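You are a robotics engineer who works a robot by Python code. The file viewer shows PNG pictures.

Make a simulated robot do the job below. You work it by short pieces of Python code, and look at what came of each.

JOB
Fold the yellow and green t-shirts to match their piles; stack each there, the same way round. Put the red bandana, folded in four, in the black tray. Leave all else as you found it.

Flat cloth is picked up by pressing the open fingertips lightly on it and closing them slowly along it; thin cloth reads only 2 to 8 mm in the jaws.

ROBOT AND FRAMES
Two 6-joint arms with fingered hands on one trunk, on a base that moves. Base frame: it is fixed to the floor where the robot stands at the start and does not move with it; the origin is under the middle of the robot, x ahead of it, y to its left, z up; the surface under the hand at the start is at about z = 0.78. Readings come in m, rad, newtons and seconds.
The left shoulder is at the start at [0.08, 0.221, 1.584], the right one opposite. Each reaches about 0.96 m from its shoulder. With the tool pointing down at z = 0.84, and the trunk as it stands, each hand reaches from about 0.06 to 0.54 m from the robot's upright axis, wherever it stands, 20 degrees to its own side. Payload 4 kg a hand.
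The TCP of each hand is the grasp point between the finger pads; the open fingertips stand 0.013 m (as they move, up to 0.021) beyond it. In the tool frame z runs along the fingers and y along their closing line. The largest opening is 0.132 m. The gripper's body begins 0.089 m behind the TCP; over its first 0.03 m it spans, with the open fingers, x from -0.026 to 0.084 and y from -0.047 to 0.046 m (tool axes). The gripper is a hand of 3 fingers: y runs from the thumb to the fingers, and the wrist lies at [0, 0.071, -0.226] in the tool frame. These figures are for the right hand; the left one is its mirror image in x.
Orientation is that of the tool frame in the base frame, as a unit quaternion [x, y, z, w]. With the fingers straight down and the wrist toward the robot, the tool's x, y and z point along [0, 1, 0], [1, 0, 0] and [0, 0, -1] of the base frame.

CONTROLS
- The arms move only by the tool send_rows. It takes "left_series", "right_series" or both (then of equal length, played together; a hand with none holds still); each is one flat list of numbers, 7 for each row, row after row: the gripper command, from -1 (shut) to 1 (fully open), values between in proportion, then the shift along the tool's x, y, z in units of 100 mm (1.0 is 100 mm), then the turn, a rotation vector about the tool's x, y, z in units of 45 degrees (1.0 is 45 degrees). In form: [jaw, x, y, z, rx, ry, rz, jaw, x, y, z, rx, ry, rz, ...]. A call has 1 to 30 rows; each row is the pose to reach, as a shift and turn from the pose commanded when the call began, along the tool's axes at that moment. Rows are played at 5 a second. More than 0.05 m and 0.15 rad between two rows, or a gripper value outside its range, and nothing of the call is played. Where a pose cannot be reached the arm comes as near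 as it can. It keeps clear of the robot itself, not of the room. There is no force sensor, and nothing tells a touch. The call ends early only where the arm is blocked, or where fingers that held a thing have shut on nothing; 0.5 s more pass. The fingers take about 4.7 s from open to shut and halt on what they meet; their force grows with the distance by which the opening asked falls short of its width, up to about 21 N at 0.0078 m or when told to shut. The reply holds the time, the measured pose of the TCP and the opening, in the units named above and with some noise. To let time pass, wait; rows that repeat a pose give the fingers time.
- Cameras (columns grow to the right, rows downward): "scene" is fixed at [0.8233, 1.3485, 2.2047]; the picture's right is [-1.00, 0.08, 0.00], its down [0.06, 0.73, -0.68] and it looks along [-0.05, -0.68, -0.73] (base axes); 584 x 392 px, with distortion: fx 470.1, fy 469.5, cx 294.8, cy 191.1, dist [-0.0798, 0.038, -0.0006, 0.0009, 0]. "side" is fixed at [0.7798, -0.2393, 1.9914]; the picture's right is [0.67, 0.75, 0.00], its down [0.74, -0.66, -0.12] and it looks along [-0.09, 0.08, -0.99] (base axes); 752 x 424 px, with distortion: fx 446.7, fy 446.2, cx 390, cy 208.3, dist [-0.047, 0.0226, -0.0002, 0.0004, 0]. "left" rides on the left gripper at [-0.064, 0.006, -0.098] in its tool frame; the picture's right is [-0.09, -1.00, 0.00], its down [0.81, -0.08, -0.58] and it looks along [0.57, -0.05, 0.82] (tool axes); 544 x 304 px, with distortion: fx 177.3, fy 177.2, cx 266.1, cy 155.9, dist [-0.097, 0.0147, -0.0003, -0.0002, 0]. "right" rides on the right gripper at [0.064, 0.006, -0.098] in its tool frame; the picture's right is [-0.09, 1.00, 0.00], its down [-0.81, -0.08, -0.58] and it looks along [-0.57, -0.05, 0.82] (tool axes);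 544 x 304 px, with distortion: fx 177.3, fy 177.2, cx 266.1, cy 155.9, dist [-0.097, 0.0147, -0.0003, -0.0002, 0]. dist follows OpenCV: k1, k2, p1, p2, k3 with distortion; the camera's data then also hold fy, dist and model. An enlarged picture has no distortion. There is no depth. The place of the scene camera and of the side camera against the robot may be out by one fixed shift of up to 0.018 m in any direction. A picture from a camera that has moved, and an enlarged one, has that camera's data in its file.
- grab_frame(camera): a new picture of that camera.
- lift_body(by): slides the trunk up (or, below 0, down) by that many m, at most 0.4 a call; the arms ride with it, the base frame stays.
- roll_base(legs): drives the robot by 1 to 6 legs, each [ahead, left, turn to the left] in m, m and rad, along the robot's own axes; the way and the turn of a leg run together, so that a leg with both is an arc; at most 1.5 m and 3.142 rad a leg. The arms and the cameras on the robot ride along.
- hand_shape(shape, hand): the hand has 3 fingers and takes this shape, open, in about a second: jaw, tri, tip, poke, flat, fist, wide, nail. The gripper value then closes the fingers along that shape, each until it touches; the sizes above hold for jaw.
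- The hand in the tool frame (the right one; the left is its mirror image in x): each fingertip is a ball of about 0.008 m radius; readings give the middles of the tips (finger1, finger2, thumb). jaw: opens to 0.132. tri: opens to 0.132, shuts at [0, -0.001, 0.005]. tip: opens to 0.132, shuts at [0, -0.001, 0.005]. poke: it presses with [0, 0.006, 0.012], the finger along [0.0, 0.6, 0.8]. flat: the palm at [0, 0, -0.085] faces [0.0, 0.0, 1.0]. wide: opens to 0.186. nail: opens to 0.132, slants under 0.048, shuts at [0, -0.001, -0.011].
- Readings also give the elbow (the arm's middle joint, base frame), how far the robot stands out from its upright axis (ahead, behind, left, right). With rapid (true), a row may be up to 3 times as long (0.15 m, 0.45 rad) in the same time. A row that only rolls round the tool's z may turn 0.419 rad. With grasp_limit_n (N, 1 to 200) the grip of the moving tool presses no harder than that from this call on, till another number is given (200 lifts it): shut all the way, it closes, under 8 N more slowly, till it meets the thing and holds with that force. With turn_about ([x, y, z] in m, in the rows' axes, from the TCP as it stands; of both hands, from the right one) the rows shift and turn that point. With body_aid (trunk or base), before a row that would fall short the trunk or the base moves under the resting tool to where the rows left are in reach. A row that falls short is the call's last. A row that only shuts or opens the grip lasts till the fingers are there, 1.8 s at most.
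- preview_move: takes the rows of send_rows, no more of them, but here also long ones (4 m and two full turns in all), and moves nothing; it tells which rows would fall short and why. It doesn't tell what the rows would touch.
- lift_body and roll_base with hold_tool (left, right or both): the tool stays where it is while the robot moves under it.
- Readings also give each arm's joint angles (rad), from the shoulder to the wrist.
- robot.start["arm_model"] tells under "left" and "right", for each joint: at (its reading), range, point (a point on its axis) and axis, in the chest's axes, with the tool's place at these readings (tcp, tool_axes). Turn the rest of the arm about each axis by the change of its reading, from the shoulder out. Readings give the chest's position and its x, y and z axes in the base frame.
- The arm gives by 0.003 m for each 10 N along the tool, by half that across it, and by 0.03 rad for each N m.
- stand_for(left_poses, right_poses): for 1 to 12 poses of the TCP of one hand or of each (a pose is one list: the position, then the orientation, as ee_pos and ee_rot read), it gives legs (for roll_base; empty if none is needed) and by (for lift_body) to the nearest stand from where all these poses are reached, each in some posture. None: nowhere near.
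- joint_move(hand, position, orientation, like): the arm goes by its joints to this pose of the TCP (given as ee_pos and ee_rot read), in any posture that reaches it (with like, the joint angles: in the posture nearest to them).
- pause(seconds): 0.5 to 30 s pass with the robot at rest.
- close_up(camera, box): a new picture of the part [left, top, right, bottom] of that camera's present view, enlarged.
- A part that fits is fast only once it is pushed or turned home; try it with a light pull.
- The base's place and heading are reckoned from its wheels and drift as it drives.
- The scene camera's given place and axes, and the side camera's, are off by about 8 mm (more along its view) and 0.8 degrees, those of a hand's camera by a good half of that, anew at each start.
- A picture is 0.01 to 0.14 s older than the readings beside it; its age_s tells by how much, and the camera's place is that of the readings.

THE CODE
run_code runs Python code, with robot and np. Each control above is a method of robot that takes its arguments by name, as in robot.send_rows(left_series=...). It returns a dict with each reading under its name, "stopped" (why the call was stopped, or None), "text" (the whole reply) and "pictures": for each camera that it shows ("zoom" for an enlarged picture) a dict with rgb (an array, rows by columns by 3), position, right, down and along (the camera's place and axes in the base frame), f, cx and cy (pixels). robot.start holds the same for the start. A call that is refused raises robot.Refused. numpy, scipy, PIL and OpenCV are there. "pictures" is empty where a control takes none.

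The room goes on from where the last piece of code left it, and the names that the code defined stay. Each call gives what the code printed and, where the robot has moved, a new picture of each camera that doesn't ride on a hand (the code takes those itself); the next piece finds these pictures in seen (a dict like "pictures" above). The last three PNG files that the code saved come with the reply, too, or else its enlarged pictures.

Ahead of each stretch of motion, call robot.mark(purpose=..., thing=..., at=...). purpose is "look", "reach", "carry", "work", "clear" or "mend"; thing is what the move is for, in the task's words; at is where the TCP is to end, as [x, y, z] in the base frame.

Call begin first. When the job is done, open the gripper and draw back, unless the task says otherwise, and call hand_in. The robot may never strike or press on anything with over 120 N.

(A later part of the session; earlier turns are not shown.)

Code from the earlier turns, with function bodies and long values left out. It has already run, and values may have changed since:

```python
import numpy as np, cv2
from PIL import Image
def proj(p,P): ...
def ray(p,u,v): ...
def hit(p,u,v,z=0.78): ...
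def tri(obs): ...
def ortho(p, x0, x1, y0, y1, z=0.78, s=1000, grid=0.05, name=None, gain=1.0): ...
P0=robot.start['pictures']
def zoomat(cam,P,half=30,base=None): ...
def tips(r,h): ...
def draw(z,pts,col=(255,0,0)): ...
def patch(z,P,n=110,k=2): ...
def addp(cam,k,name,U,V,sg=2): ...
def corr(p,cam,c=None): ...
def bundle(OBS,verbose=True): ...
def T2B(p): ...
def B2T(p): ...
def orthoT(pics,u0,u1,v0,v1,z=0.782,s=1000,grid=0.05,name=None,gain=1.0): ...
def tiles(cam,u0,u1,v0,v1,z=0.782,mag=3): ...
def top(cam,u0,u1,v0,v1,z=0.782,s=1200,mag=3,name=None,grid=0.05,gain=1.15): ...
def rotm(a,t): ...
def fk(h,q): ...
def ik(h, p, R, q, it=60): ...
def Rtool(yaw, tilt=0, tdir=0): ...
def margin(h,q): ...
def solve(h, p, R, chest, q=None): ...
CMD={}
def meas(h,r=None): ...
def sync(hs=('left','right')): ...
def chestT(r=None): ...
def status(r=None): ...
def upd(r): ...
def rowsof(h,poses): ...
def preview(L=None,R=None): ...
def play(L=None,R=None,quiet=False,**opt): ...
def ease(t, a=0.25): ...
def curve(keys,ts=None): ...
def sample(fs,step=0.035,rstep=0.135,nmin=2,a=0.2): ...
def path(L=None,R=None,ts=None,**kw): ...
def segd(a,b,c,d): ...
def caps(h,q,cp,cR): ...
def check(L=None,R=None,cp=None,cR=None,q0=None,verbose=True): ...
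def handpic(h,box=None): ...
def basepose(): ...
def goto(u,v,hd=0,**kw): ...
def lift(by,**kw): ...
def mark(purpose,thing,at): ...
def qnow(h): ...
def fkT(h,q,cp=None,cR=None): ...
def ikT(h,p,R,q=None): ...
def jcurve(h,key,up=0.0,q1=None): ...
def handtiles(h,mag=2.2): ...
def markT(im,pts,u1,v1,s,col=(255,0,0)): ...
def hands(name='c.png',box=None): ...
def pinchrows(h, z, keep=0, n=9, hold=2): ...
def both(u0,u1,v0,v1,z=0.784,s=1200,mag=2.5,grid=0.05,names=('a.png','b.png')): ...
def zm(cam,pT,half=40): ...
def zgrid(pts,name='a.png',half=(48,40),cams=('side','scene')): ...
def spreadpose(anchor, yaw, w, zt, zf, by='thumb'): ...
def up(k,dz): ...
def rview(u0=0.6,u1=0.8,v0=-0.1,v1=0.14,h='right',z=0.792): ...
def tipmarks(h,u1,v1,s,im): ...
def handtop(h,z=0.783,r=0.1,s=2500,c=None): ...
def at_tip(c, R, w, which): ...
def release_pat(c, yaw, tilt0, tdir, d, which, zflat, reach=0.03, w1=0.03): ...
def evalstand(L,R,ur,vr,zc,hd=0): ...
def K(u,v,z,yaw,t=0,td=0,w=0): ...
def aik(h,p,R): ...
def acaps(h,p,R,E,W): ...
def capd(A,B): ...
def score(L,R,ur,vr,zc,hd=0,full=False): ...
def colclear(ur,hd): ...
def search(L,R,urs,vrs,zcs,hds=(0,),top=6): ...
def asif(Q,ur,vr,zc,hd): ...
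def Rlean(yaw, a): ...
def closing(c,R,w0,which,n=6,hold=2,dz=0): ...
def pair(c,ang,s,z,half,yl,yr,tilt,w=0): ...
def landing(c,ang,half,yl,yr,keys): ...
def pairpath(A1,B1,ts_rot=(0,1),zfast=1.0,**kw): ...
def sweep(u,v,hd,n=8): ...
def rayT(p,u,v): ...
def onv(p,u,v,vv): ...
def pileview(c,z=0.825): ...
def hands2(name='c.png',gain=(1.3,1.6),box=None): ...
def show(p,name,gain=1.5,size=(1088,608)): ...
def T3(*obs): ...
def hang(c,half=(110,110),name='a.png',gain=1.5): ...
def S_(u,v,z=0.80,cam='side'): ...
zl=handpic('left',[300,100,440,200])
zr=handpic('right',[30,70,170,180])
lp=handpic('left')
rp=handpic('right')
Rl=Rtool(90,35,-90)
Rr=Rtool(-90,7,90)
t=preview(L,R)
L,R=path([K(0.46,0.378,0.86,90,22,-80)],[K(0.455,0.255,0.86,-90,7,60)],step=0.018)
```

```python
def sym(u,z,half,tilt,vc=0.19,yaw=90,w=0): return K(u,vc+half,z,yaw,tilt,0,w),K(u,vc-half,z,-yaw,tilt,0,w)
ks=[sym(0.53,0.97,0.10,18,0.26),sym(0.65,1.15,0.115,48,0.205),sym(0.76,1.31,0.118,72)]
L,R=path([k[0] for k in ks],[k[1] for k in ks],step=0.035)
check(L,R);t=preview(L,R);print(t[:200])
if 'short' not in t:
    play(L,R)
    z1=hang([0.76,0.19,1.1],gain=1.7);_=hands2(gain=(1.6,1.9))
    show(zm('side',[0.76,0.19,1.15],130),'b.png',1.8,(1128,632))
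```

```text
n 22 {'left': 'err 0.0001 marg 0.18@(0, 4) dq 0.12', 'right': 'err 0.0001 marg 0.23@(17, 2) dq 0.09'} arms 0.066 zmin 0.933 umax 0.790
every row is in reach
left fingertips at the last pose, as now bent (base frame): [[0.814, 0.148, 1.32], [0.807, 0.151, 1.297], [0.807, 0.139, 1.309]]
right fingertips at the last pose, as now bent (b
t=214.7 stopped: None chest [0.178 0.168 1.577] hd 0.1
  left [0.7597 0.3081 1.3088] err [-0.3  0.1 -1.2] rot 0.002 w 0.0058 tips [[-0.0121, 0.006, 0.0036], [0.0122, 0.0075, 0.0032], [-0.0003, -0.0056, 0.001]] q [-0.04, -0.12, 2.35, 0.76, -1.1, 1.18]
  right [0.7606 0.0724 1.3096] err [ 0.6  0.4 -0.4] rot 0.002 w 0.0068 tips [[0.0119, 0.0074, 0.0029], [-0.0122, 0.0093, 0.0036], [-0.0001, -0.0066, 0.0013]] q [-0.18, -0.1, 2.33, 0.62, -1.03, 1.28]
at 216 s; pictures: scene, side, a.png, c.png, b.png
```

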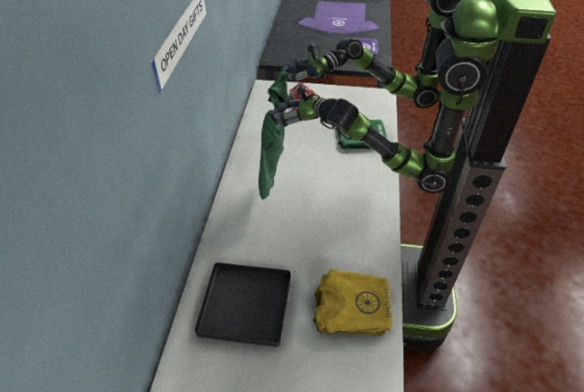

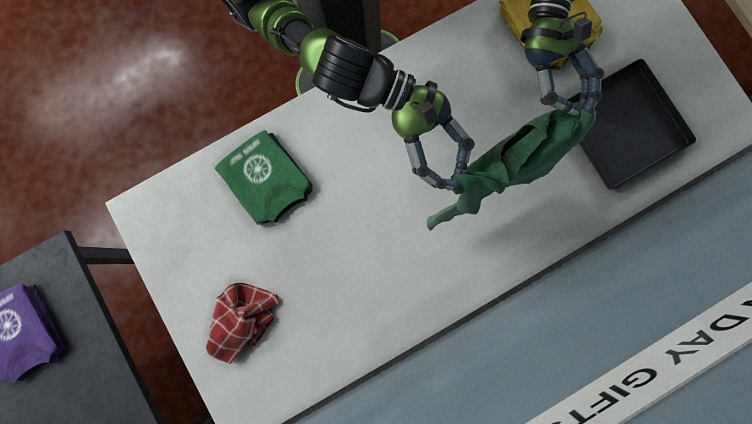

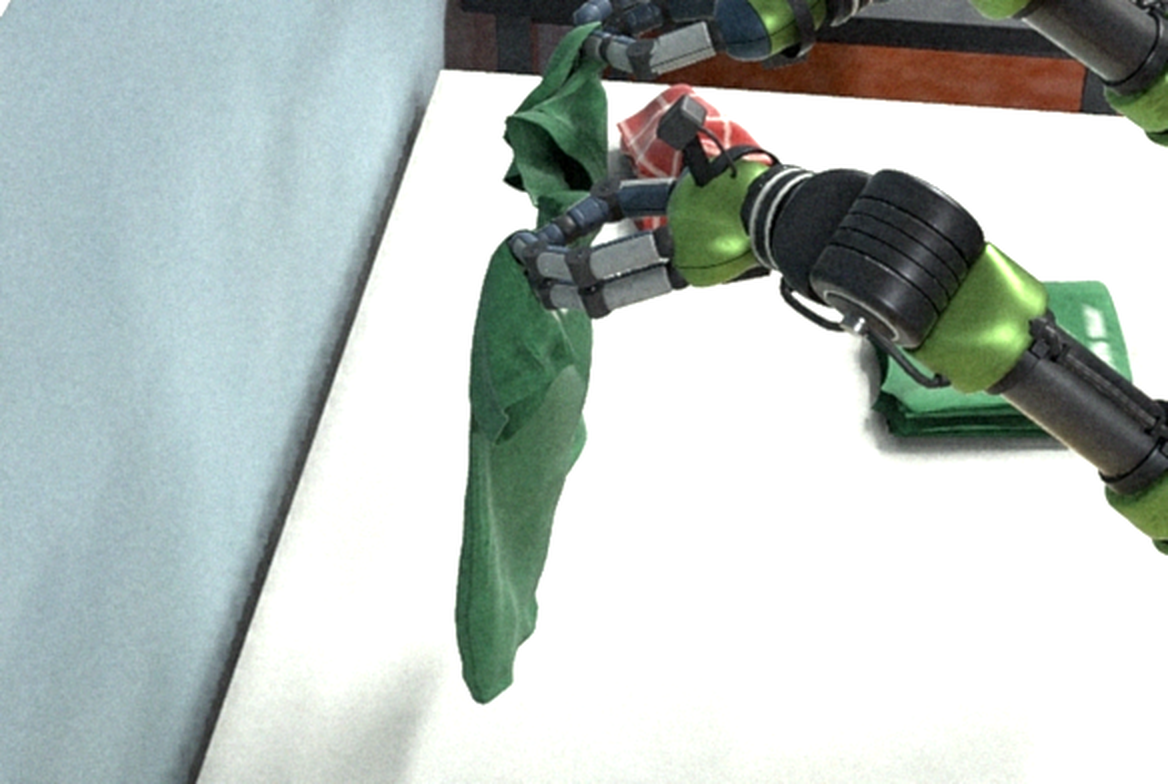

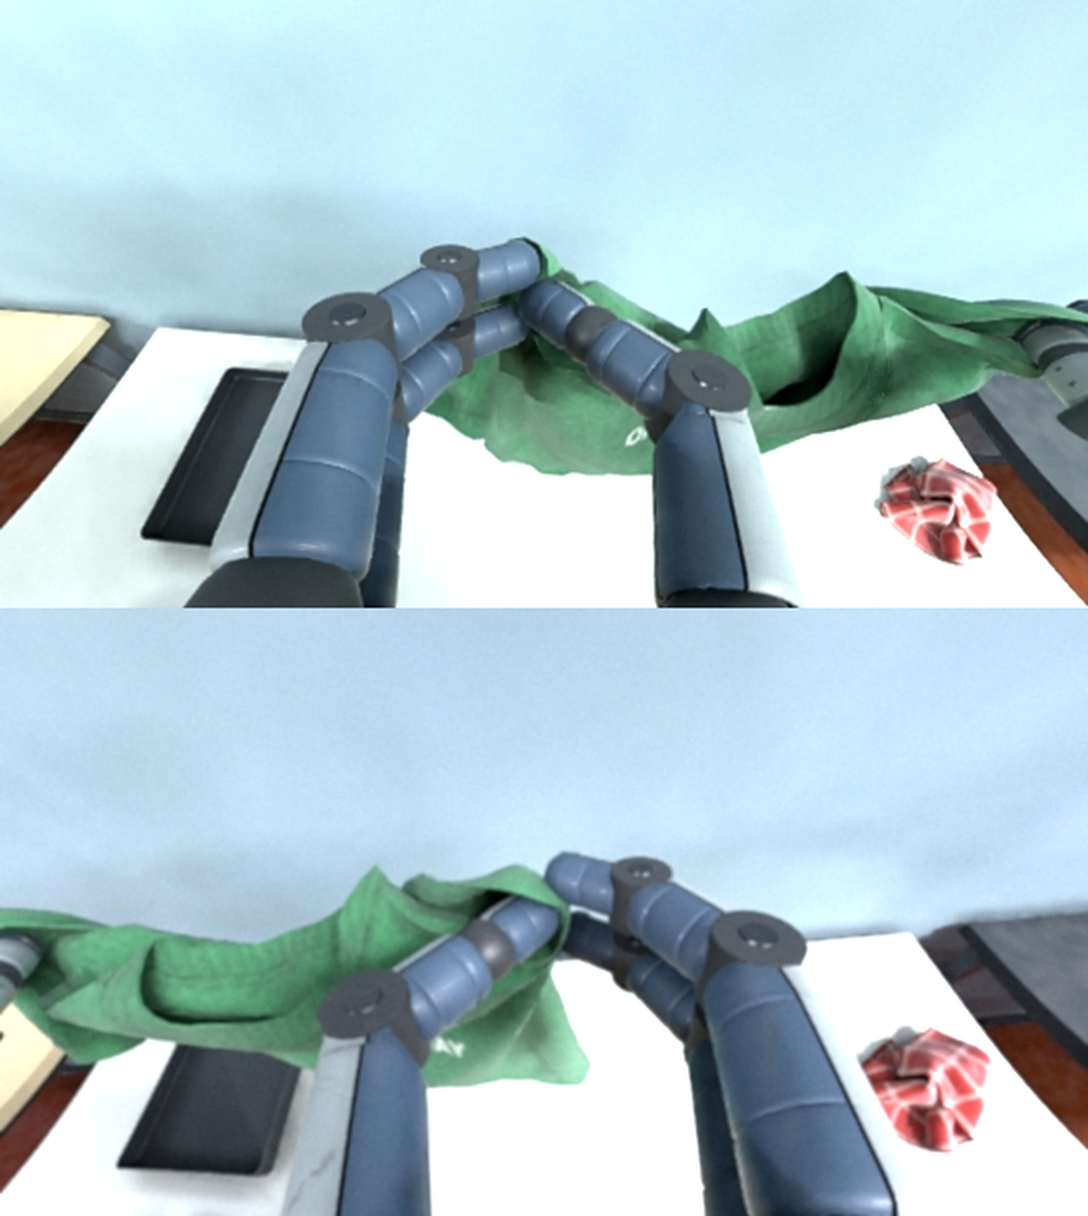

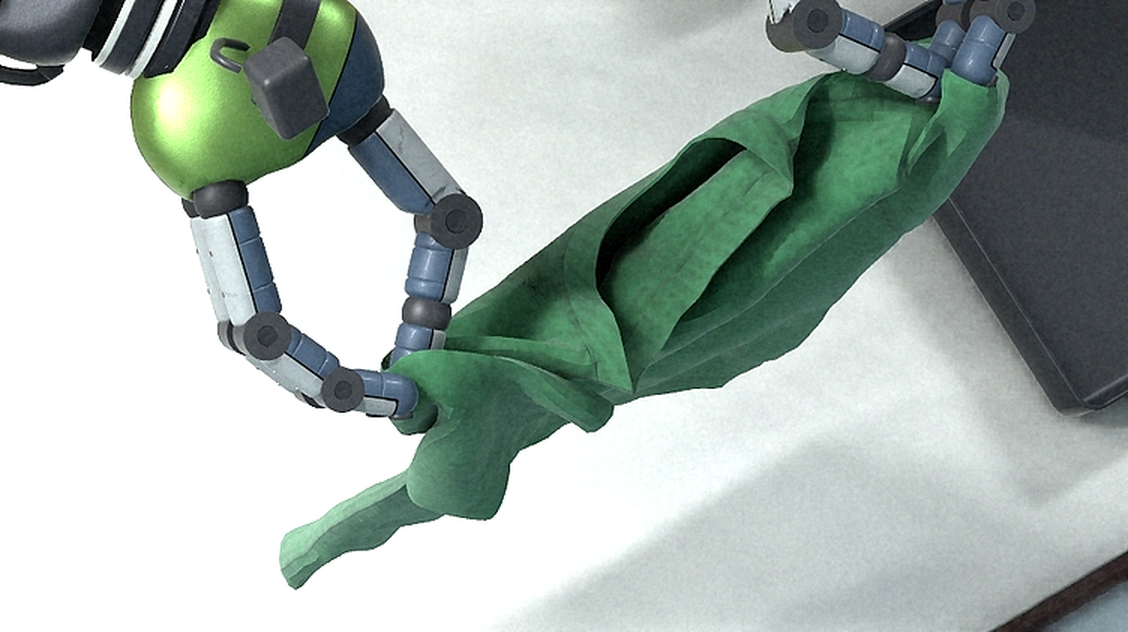

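```python
print(onv(z1,243,350,0.355),onv(z1,243,350,0.34));rp=handpic('right');zs=zm('side',[0.76,0.19,1.15],130)
hb=T3((rp,292,236),(zs,194,385));print(hb)
zt0=0.78+0.425
ks=[sym(0.86,1.285,0.122,72),sym(0.925,zt0+0.03,0.124,70),sym(0.885,zt0-0.012,0.124,66),sym(0.79,zt0-0.07,0.124,58),sym(0.62,zt0-0.225,0.124,44),sym(0.49,0.86,0.124,32),sym(0.435,0.818,0.124,26)]
L,R=path([k[0] for k in ks],[k[1] for k in ks],step=0.04)
check(L,R);t=preview(L,R);print(len(L),t[:200])
```

```text
[0.80750688 0.355      0.95814111] [0.81107977 0.34       0.94151637]
(array([0.7944, 0.0458, 0.9084]), [0.0078, 0.0078])
n 32 {'left': 'err 0.0001 marg 0.24@(0, 2) dq 0.14', 'right': 'err 0.0001 marg 0.25@(0, 2) dq 0.14'} arms 0.126 zmin 0.884 umax 0.953
32 every row is in reach
left fingertips at the last pose, as now bent (base frame): [[0.503, 0.221, 0.82], [0.482, 0.226, 0.81], [0.49, 0.213, 0.817]]
right fingertips at the last pose, as now bent (bas
at 216 s; pictures: scene, side, 642_zoom.png
```

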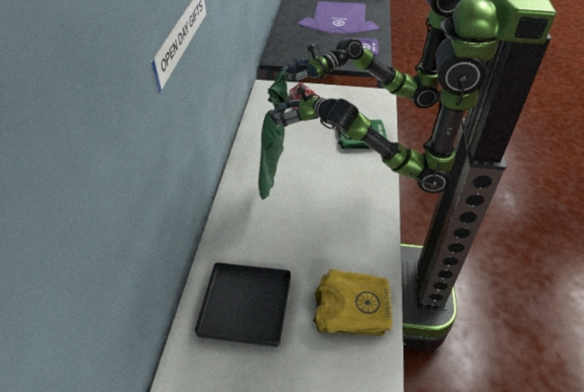

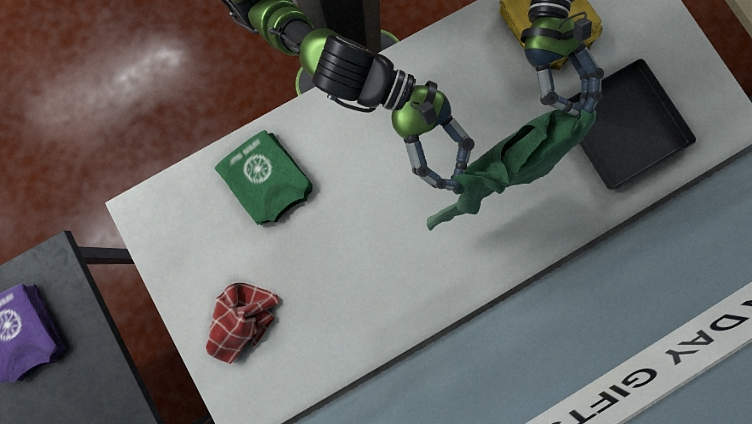

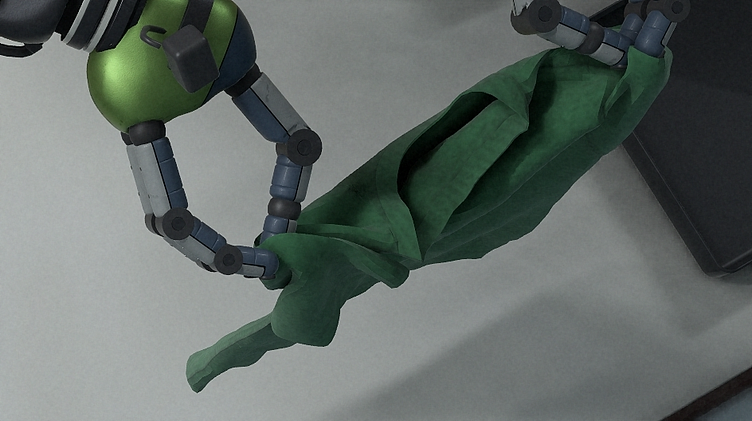

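```python
zt0=1.178
ks=[sym(0.85,1.275,0.122,72),sym(0.91,zt0+0.025,0.124,70),sym(0.87,zt0-0.015,0.124,66),sym(0.78,zt0-0.075,0.124,58),sym(0.62,zt0-0.215,0.124,44),sym(0.50,0.856,0.124,32),sym(0.445,0.818,0.124,26)]
L,R=path([k[0] for k in ks],[k[1] for k in ks],step=0.04)
check(L,R);t=preview(L,R);print(len(L),t[:100])
def gview(u0=0.33,u1=0.98,v0=-0.12,v1=0.52,z=0.785,s=1500):
    top('side',u0,u1,v0,v1,z=z,s=s,mag=2.5,name='a.png',gain=1.6);top('scene',u0,u1,v0,v1,z=z,s=s,mag=3,name='b.png',gain=1.6)
if 'short' not in t:
    mark('carry','green t-shirt',ks[-1][0][0])
    play(L,R);gview();_=hands2(gain=(1.5,1.8))
```

```text
n 31 {'left': 'err 0.0001 marg 0.24@(0, 2) dq 0.14', 'right': 'err 0.0001 marg 0.25@(0, 2) dq 0.14'} arms 0.126 zmin 0.884 umax 0.938
31 every row is in reach
left fingertips at the last pose, as now bent (base frame): [[0.513, 0.219, 0.
t=225.0 stopped: None chest [0.176 0.168 1.577] hd 0.1
  left [0.4444 0.3147 0.8171] err [-0.6  0.7 -0.9] rot 0.004 w 0.0058 tips [[-0.0121, 0.006, 0.0036], [0.0122, 0.0075, 0.0032], [-0.0003, -0.0056, 0.001]] q [-0.04, -0.58, 1.56, 1.04, -0.82, 0.75]
  right [0.444  0.0676 0.8174] err [-1.   1.6 -0.6] rot 0.005 w 0.0068 tips [[0.0123, 0.0055, 0.0027], [-0.0122, 0.0093, 0.0036], [-0.0001, -0.0066, 0.0013]] q [-0.51, -0.55, 1.55, 1.01, -0.49, 1.12]
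at 225 s; pictures: scene, side, a.png, b.png, c.png
```

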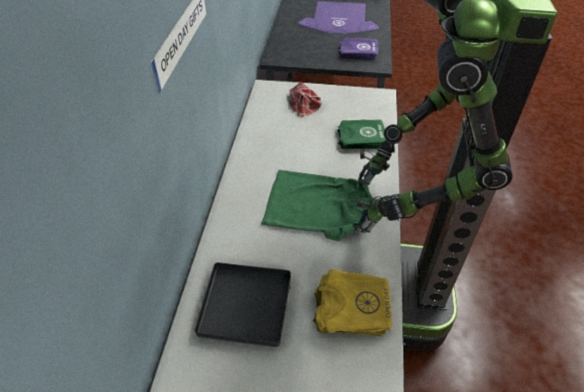

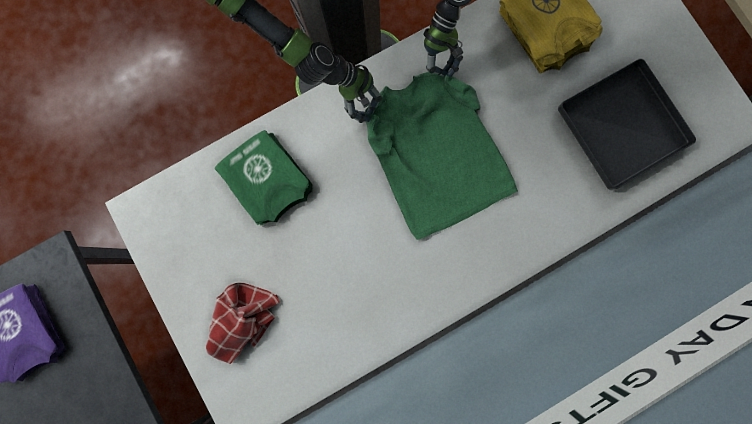

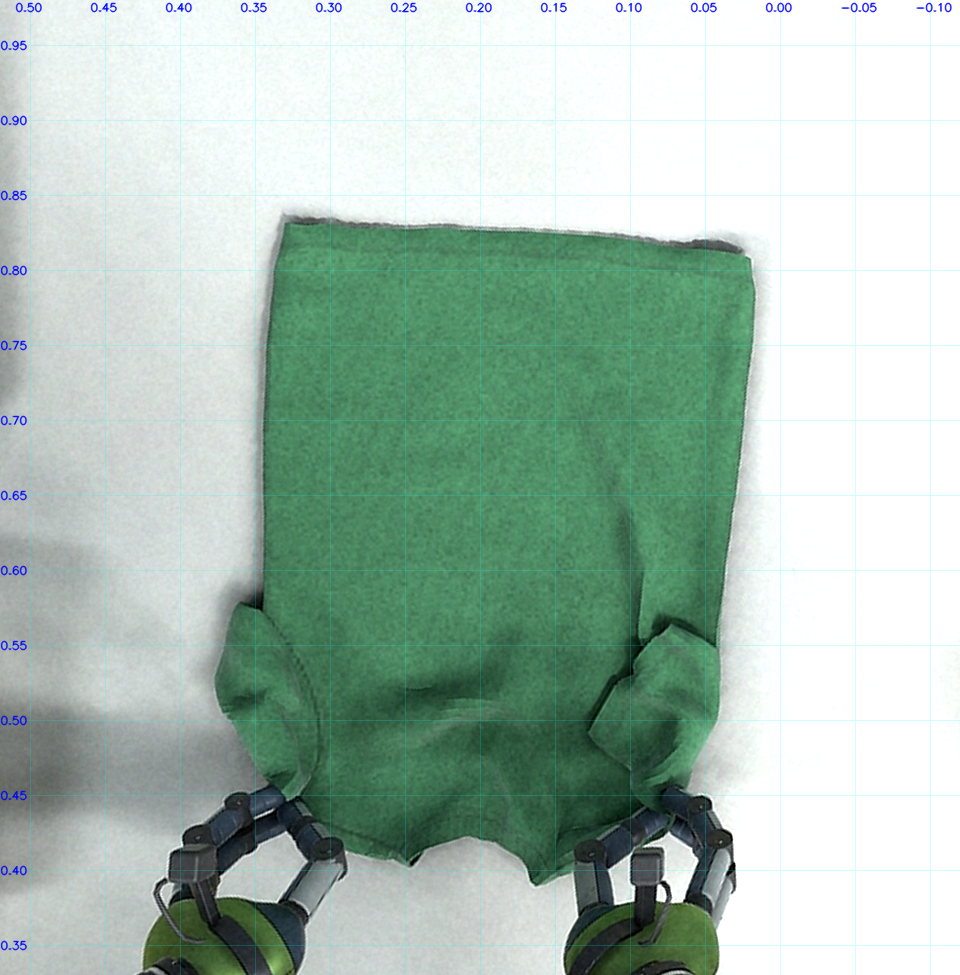

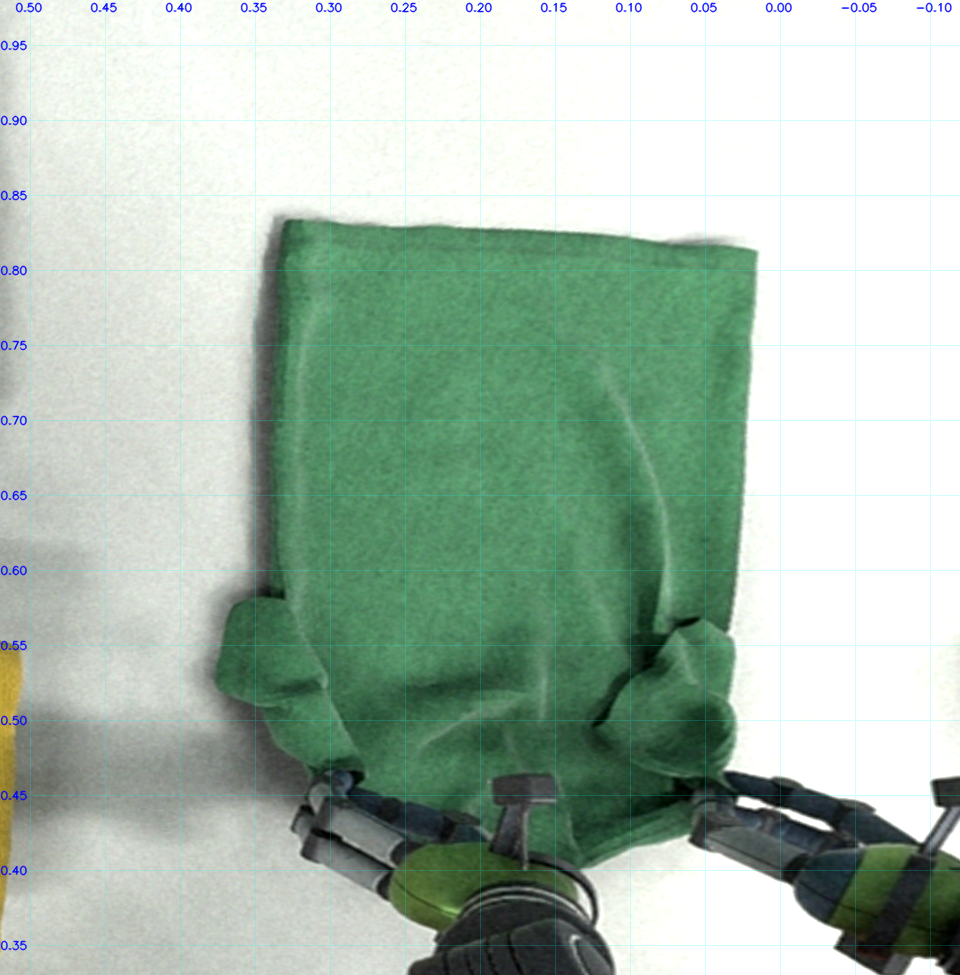

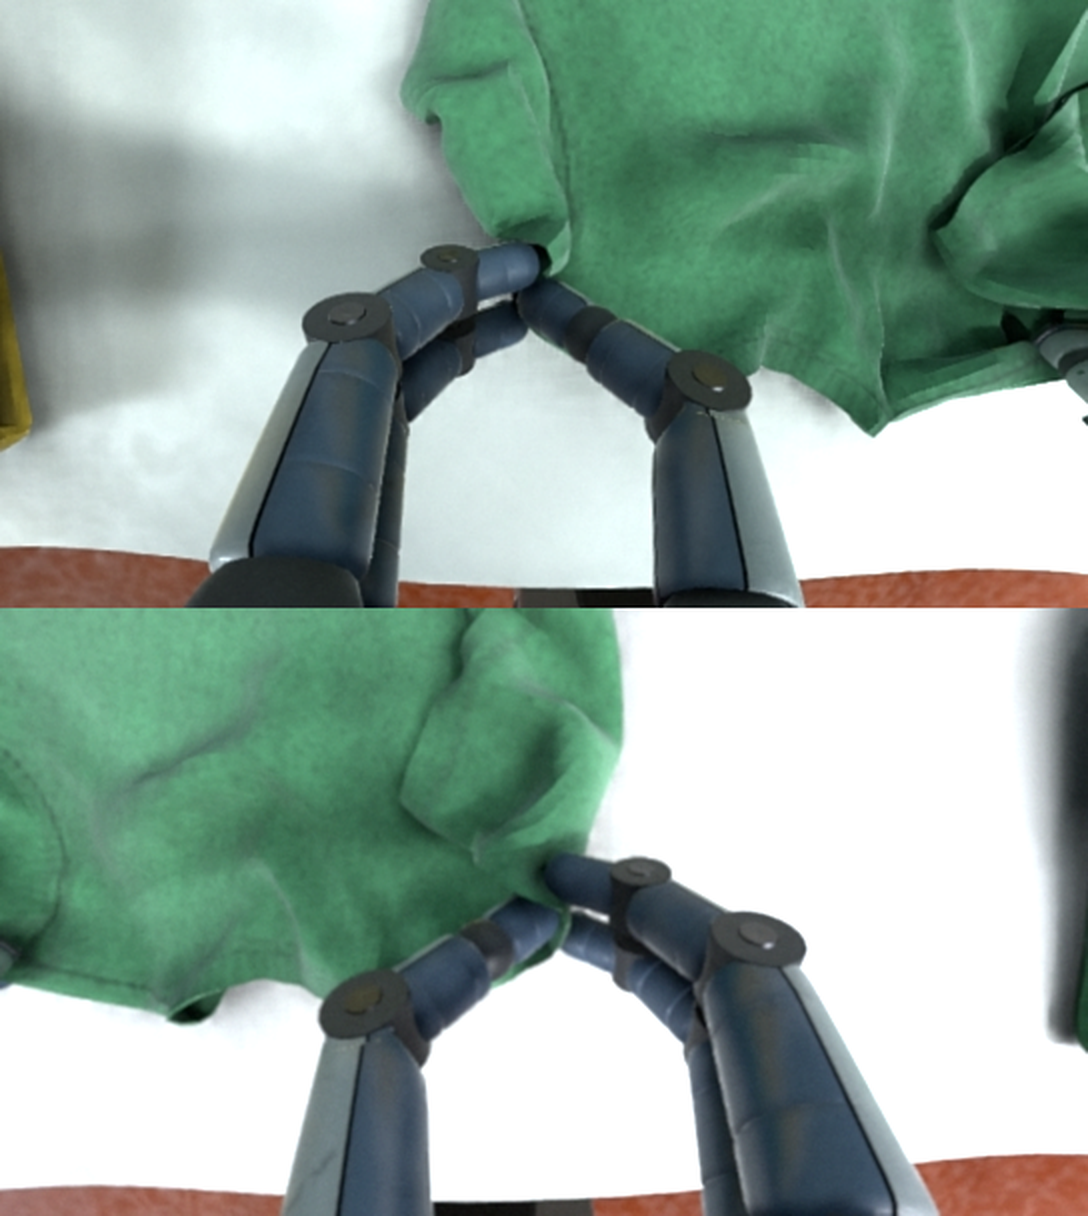

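```python
ks=[sym(0.428,0.808,0.128,20),sym(0.418,0.801,0.130,12)]
L,R=path([k[0] for k in ks],[k[1] for k in ks],step=0.01)
for i,w in enumerate(np.linspace(0.01,0.034,5)):
    a,b=sym(0.418,0.801,0.130+w/2-0.003,12-i,w=w);L.append(a);R.append(b)
for u,z,hf in[(0.418,0.812,0.147),(0.425,0.835,0.152),(0.445,0.858,0.158),(0.47,0.868,0.162)]:
    a,b=sym(u,z,hf,4,w=0.034);L.append(a);R.append(b)
check(L,R);t=preview(L,R);print(len(L),t[:100])
if 'short' not in t:
    mark('clear','green t-shirt shoulders',L[-1][0])
    play(L,R);gview(0.33,0.68,-0.08,0.48,0.79,2000);_=hands2(gain=(1.5,1.8))
```

```text
n 14 {'left': 'err 0.0001 marg 0.58@(0, 1) dq 0.09', 'right': 'err 0.0001 marg 0.60@(0, 1) dq 0.11'} arms 0.140 zmin 0.878 umax 0.550
14 every row is in reach
left fingertips at the last pose, as now bent (base frame): [[0.546, 0.251, 0.
t=228.5 stopped: None chest [0.177 0.168 1.577] hd 0.1
  left [0.4702 0.3531 0.8676] err [ 0.2  1.1 -0.4] rot 0.002 w 0.0347 tips [[-0.0121, 0.0252, 0.0051], [0.0123, 0.0248, 0.0041], [0.0, -0.0258, 0.0035]] q [0.17, -0.42, 1.73, 0.71, -1.43, 1.22]
  right [0.4704 0.0294 0.8678] err [ 0.4  1.4 -0.2] rot 0.005 w 0.0337 tips [[0.012, 0.0238, 0.0055], [-0.0122, 0.0246, 0.0044], [0.0009, -0.0265, 0.0041]] q [-0.05, -0.43, 1.73, 0.73, -1.28, 1.39]
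at 228 s; pictures: scene, side, a.png, b.png, c.png
```

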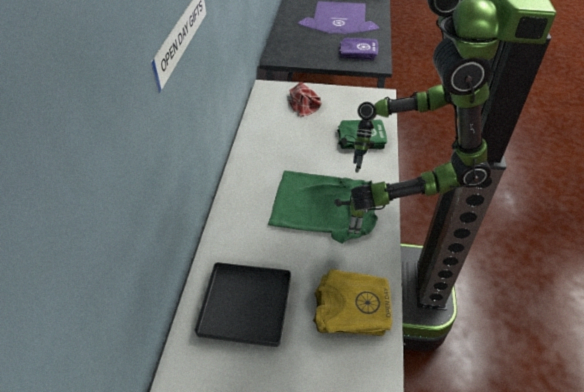

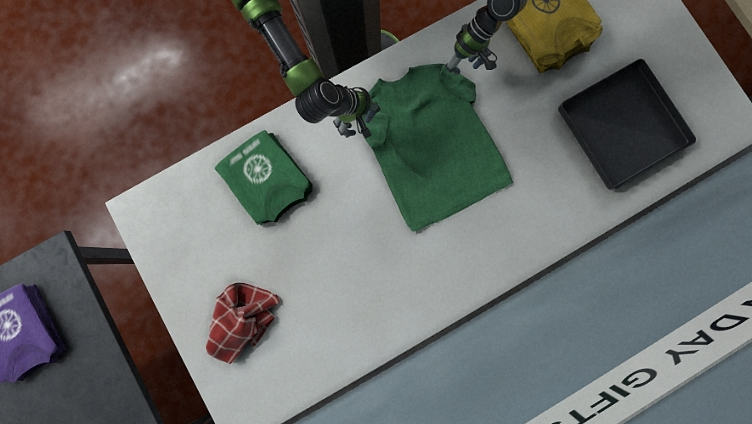

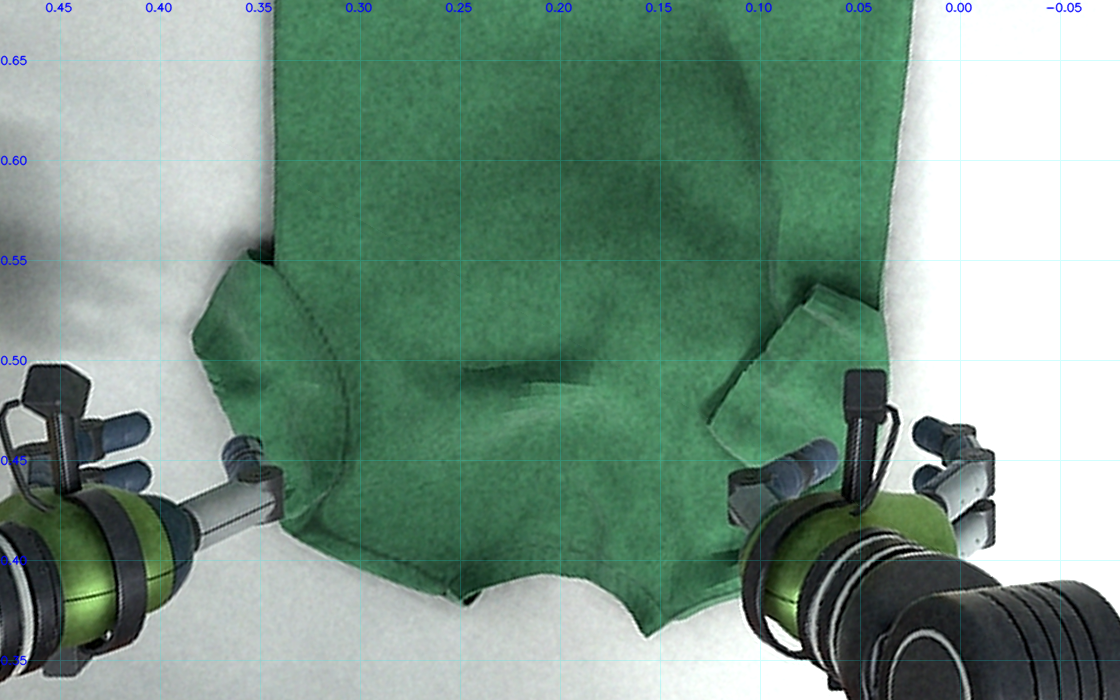

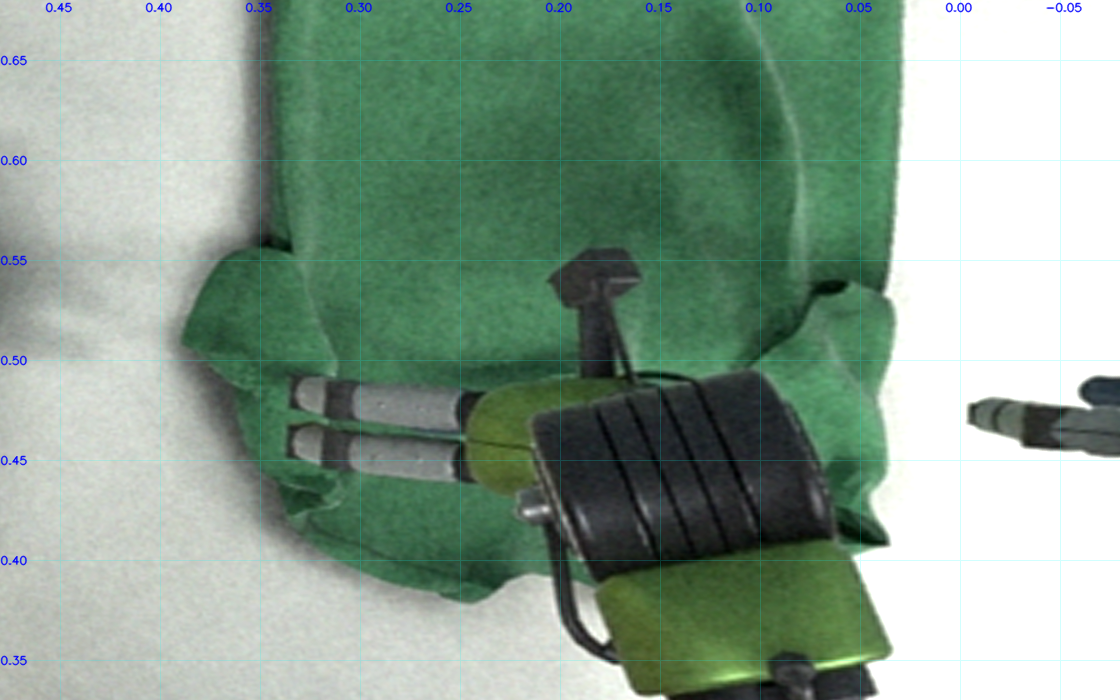

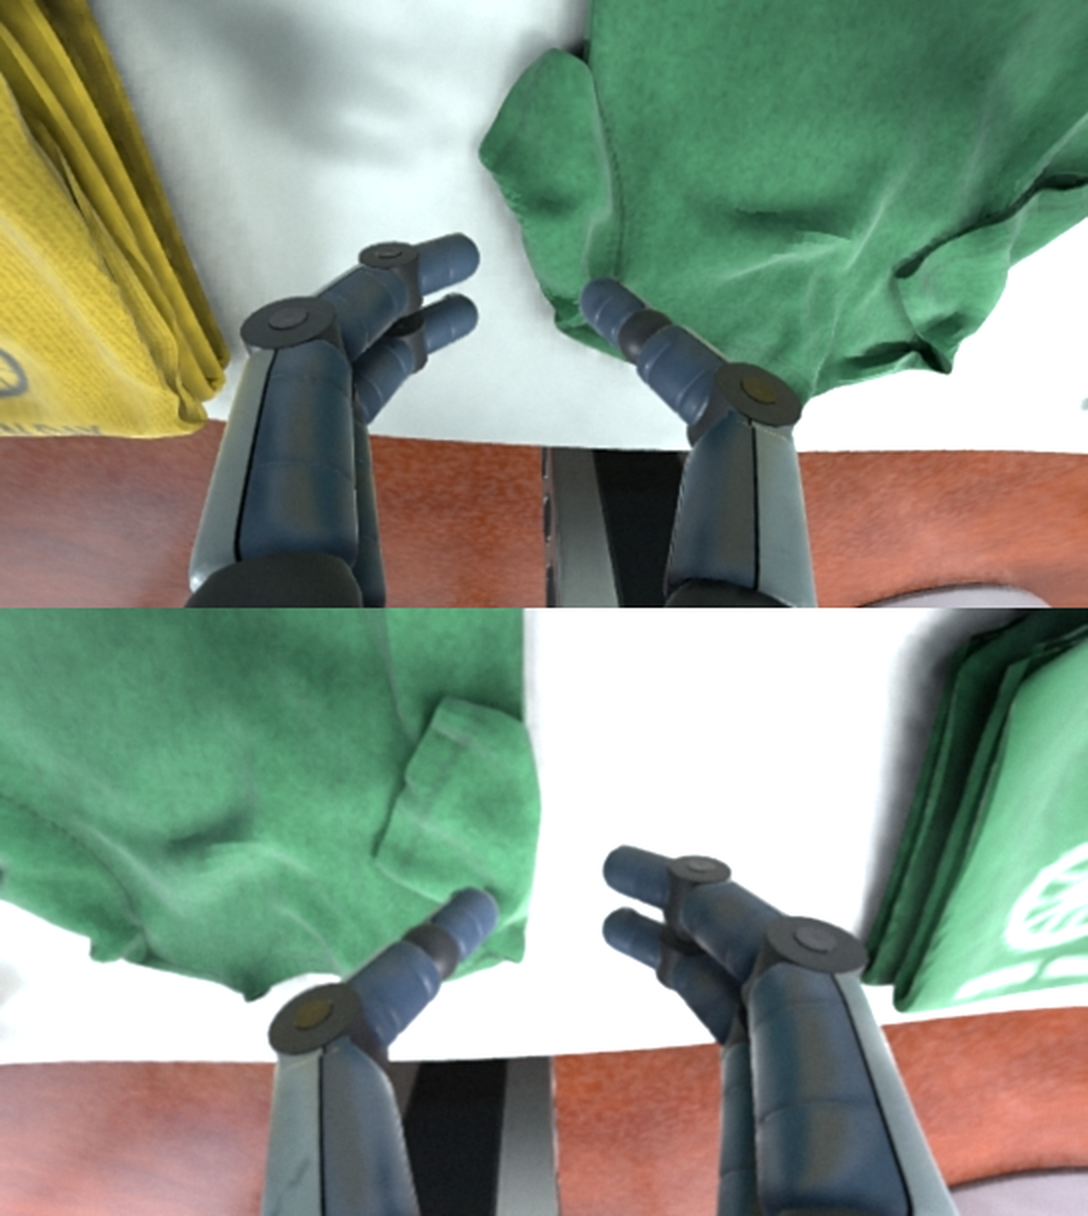

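```python
top('side',0.33,0.86,-0.05,0.43,z=0.785,s=1900,mag=3,name='a.png',gain=1.7,grid=0.025)
Image.fromarray(np.hstack([handtop('left',0.788,0.11,2300,c=[0.48,0.33]),handtop('right',0.792,0.11,2300,c=[0.48,0.09])])).point(lambda x:min(255,int(x*1.4))).save('b.png')
LA=[K(0.475,0.11,0.797,90),K(0.475,0.18,0.83,90),K(0.475,0.26,0.805,90)];RA=[K(0.76,0.035,0.793,-90),K(0.76,0.10,0.84,-90,-10,90),K(0.76,0.17,0.80,-90,-20,90)]
LB=[K(0.77,0.325,0.793,90),K(0.77,0.26,0.84,90,10,90),K(0.77,0.19,0.80,90,20,90)];RB=[K(0.50,0.365,0.793,-90),K(0.50,0.28,0.87,-90,10,90),K(0.50,0.17,0.805,-90,20,90)]
u0,v0,h0=basepose()
for zc in(1.43,1.47,1.5): print(zc,score(LA,RA,u0,v0,zc),score(LB,RB,u0,v0,zc))
_=search(LA+LB,RA+RB,[0.1,0.14,0.18],[0.17,0.21,0.25,0.29],[1.43,1.47,1.5],[0,10,-10],top=4)
```

```text
1.43 (0.16803962620370483, 0.10625781633277359) (0.19267748688012665, 0.00816693095372794)
1.47 (0.15229089288554748, 0.1262179798320769) (0.15180683315594562, 0.03465489895799947)
1.5 (-0.02555358117475448, 0.14072814959467475) (-0.025659479876154412, 0.0588333227201222)
[0.168, 0.168, 0.045, 0.18, 0.29, 1.43, -10.0]
[0.143, 0.166, 0.034, 0.18, 0.17, 1.47, 0.0]
[0.121, 0.166, 0.029, 0.18, 0.25, 1.43, -10.0]
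[0.106, 0.13, 0.026, 0.18, 0.21, 1.43, 0.0]
at 228 s; pictures: a.png, b.png
```

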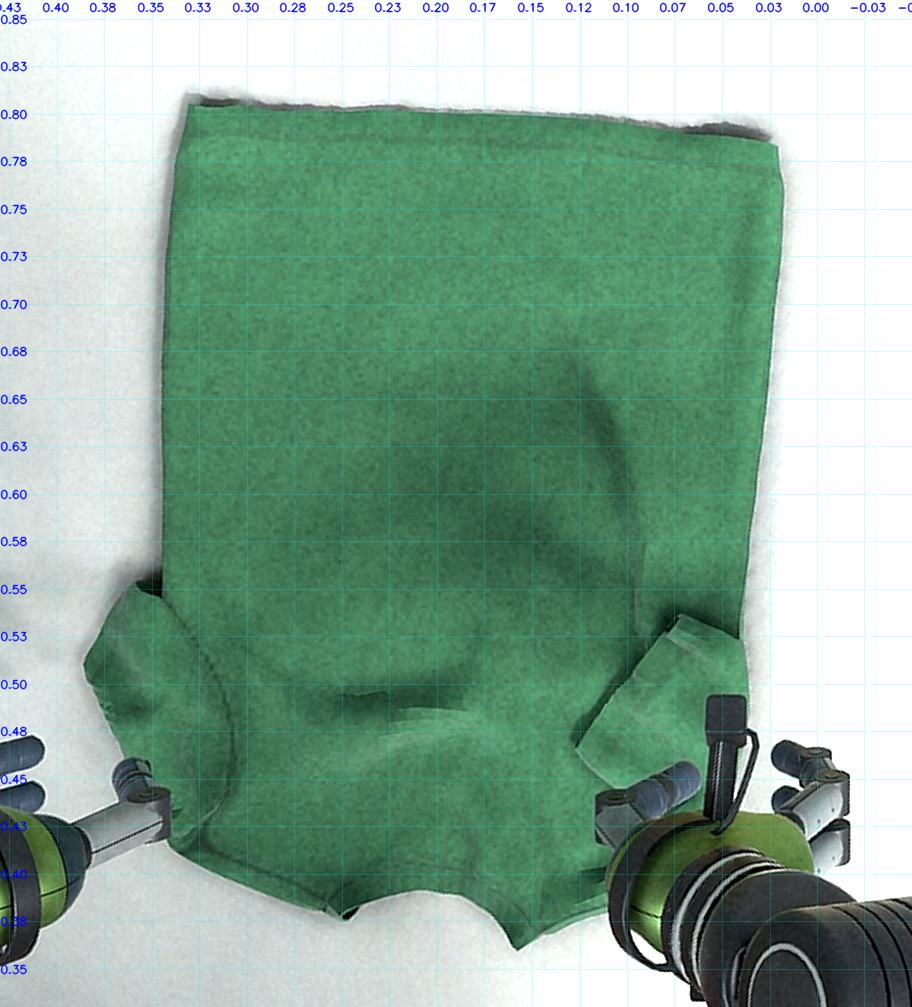

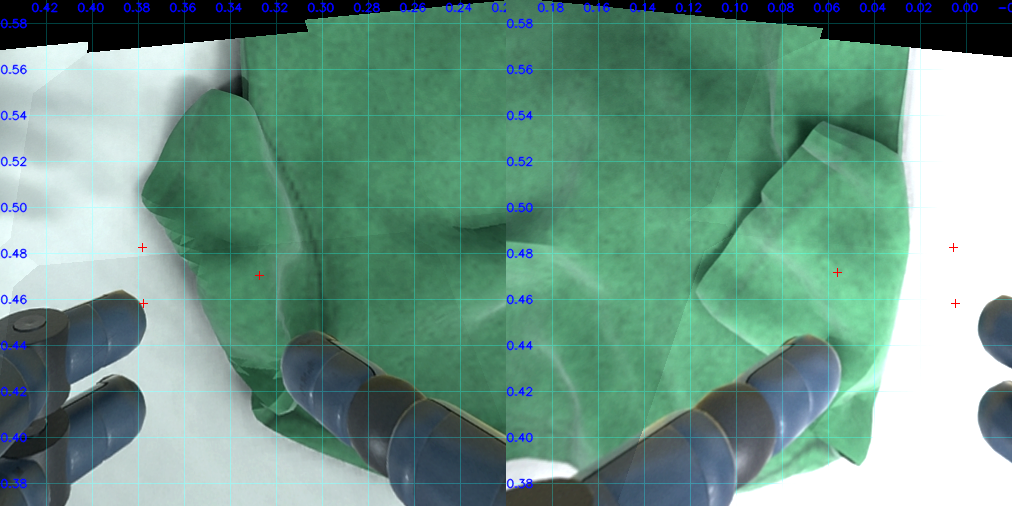

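```python
mark('reach','green t-shirt right sleeve and hem corner',[0.757,0.024,0.835])
L,R=path([K(0.472,0.25,0.93,90,w=0.03),K(0.475,0.086,0.942,90,w=0.028)],[K(0.62,0.015,0.92,-90,w=0.03),K(0.757,0.024,0.942,-90,w=0.028)],ts=[0,1,2],step=0.04)
check(L,R);t=preview(L,R);print(t[:100])
if 'short' not in t:
    play(L,R,quiet=True);lift(-0.107);CMD['left'][2]=CMD['right'][2]=0.028
    Image.fromarray(np.hstack([handtop('left',0.789),handtop('right',0.784)])).point(lambda x:min(255,int(x*1.4))).save('c.png')
```

```text
n 12 {'left': 'err 0.0001 marg 0.59@(0, 4) dq 0.12', 'right': 'err 0.0001 marg 0.46@(6, 4) dq 0.10'} arms 0.088 zmin 0.951 umax 0.845
every row is in reach
left fingertips at the last pose, as now bent (base frame): [[0.499, 0.008, 0.
t=234.0 stopped: None chest [0.178 0.167 1.47 ] hd 0.1
  left [0.4737 0.0869 0.8345] err [0. 0. 0.] rot 0.000 w 0.0282 tips [[-0.0124, 0.0222, 0.0048], [0.0116, 0.0213, 0.0051], [0.0003, -0.0226, 0.0037]] q [-0.82, -0.17, 1.76, 0.51, -1.09, 2.26]
  right [0.7562 0.0251 0.8347] err [0. 0. 0.] rot 0.000 w 0.0292 tips [[0.0122, 0.023, 0.0049], [-0.0118, 0.0219, 0.0047], [-0.0005, -0.0224, 0.0037]] q [-0.01, 0.34, 1.14, 0.7, -1.49, 1.52]
at 234 s; pictures: scene, side, c.png
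```

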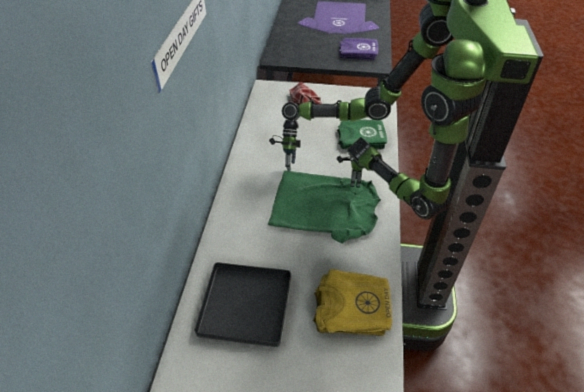

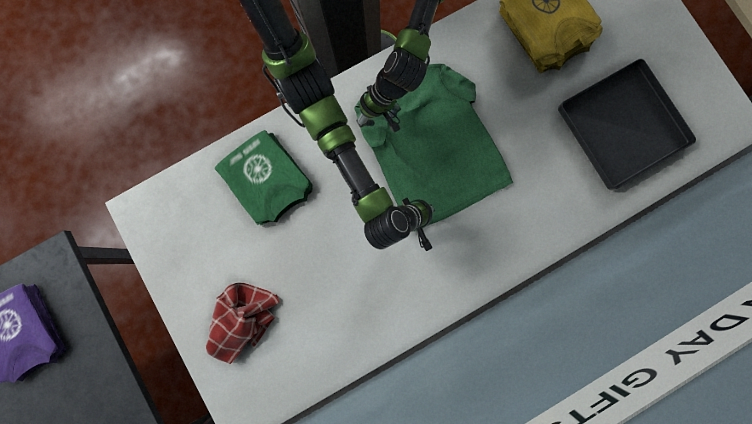

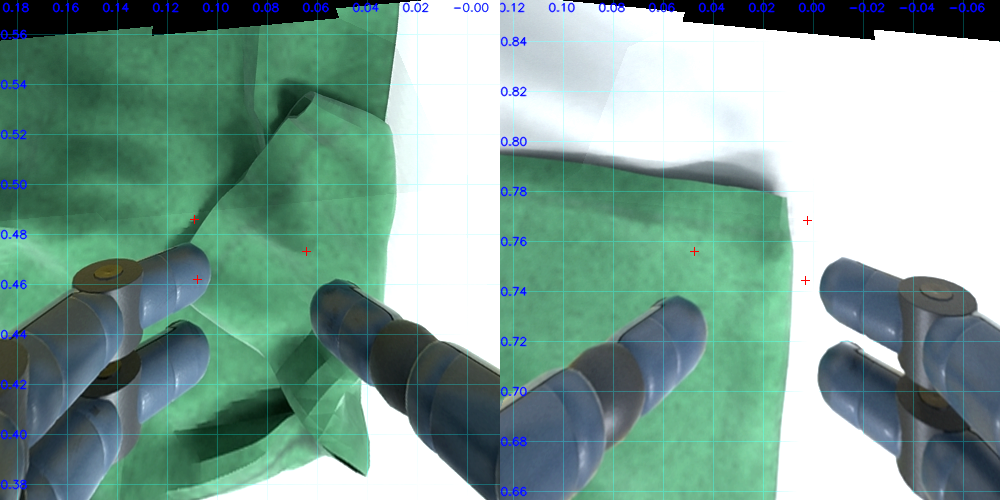

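```python
RL=Rlean(90,2);RR=Rlean(-90,0)
cl=[0.472,0.104,0.7925];cr=[0.753,0.045,0.7885]
L,R=path([at_tip(cl,RL,0.028,'fingers')],[at_tip(cr,RR,0.028,'thumb')],step=0.013,a=0.4)
play(L,R)
mark('work','pinch green t-shirt right side',[0.472,0.095,0.797])
play(closing(cl,RL,0.028,'fingers'),closing(cr,RR,0.028,'thumb'))
mark('work','fold right side of green t-shirt',[0.472,0.24,0.81])
L,R=path([K(0.472,0.112,0.828,90)],[K(0.753,0.043,0.813,-90)],step=0.012)
play(L,R);_=hands2(gain=(1.5,1.8))
```

```text
t=235.7 stopped: None chest [0.177 0.168 1.47 ] hd 0.1
  left [0.4723 0.0815 0.7978] err [ 0.3 -0.4  1.1] rot 0.008 w 0.0282 tips [[-0.0124, 0.0222, 0.0048], [0.0116, 0.0213, 0.0051], [0.0003, -0.0226, 0.0037]] q [-0.84, -0.13, 1.61, 0.51, -1.01, 2.24]
  right [0.754  0.0231 0.7951] err [1.  0.6 3. ] rot 0.005 w 0.0299 tips [[0.0122, 0.023, 0.0049], [-0.0118, 0.0219, 0.0047], [0.0004, -0.0229, 0.0025]] q [-0.01, 0.37, 0.97, 0.72, -1.39, 1.43]
t=237.9 stopped: None chest [0.178 0.167 1.47 ] hd 0.1
  left [0.472  0.0945 0.7974] err [-0.  -0.3  0.2] rot 0.007 w 0.0104 tips [[-0.0116, 0.0082, 0.0028], [0.0116, 0.0083, 0.0032], [0.0002, -0.0055, 0.0009]] q [-0.82, -0.16, 1.64, 0.52, -1.03, 2.22]
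  right [0.7547 0.0358 0.7956] err [1.7 0.3 3.5] rot 0.003 w 0.0 tips [[0.0118, 0.0042, 0.006], [-0.012, 0.0045, 0.006], [-0.0002, -0.0081, 0.0032]] q [-0.04, 0.37, 0.97, 0.71, -1.37, 1.45]
t=239.3 stopped: None chest [0.179 0.168 1.47 ] hd 0.1
  left [0.4725 0.1117 0.8281] err [ 0.5 -0.3  0.1] rot 0.005 w 0.0102 tips [[-0.0116, 0.0082, 0.0028], [0.0116, 0.0083, 0.0032], [0.0002, -0.0055, 0.0009]] q [-0.76, -0.22, 1.78, 0.55, -1.1, 2.2]
  right [0.7532 0.0428 0.8125] err [ 0.2 -0.2 -0.5] rot 0.005 w 0.0 tips [[0.0118, 0.0048, 0.0049], [-0.012, 0.0045, 0.006], [-0.0002, -0.0071, 0.0025]] q [-0.05, 0.35, 1.06, 0.7, -1.42, 1.51]
at 240 s; pictures: scene, side, c.png
```

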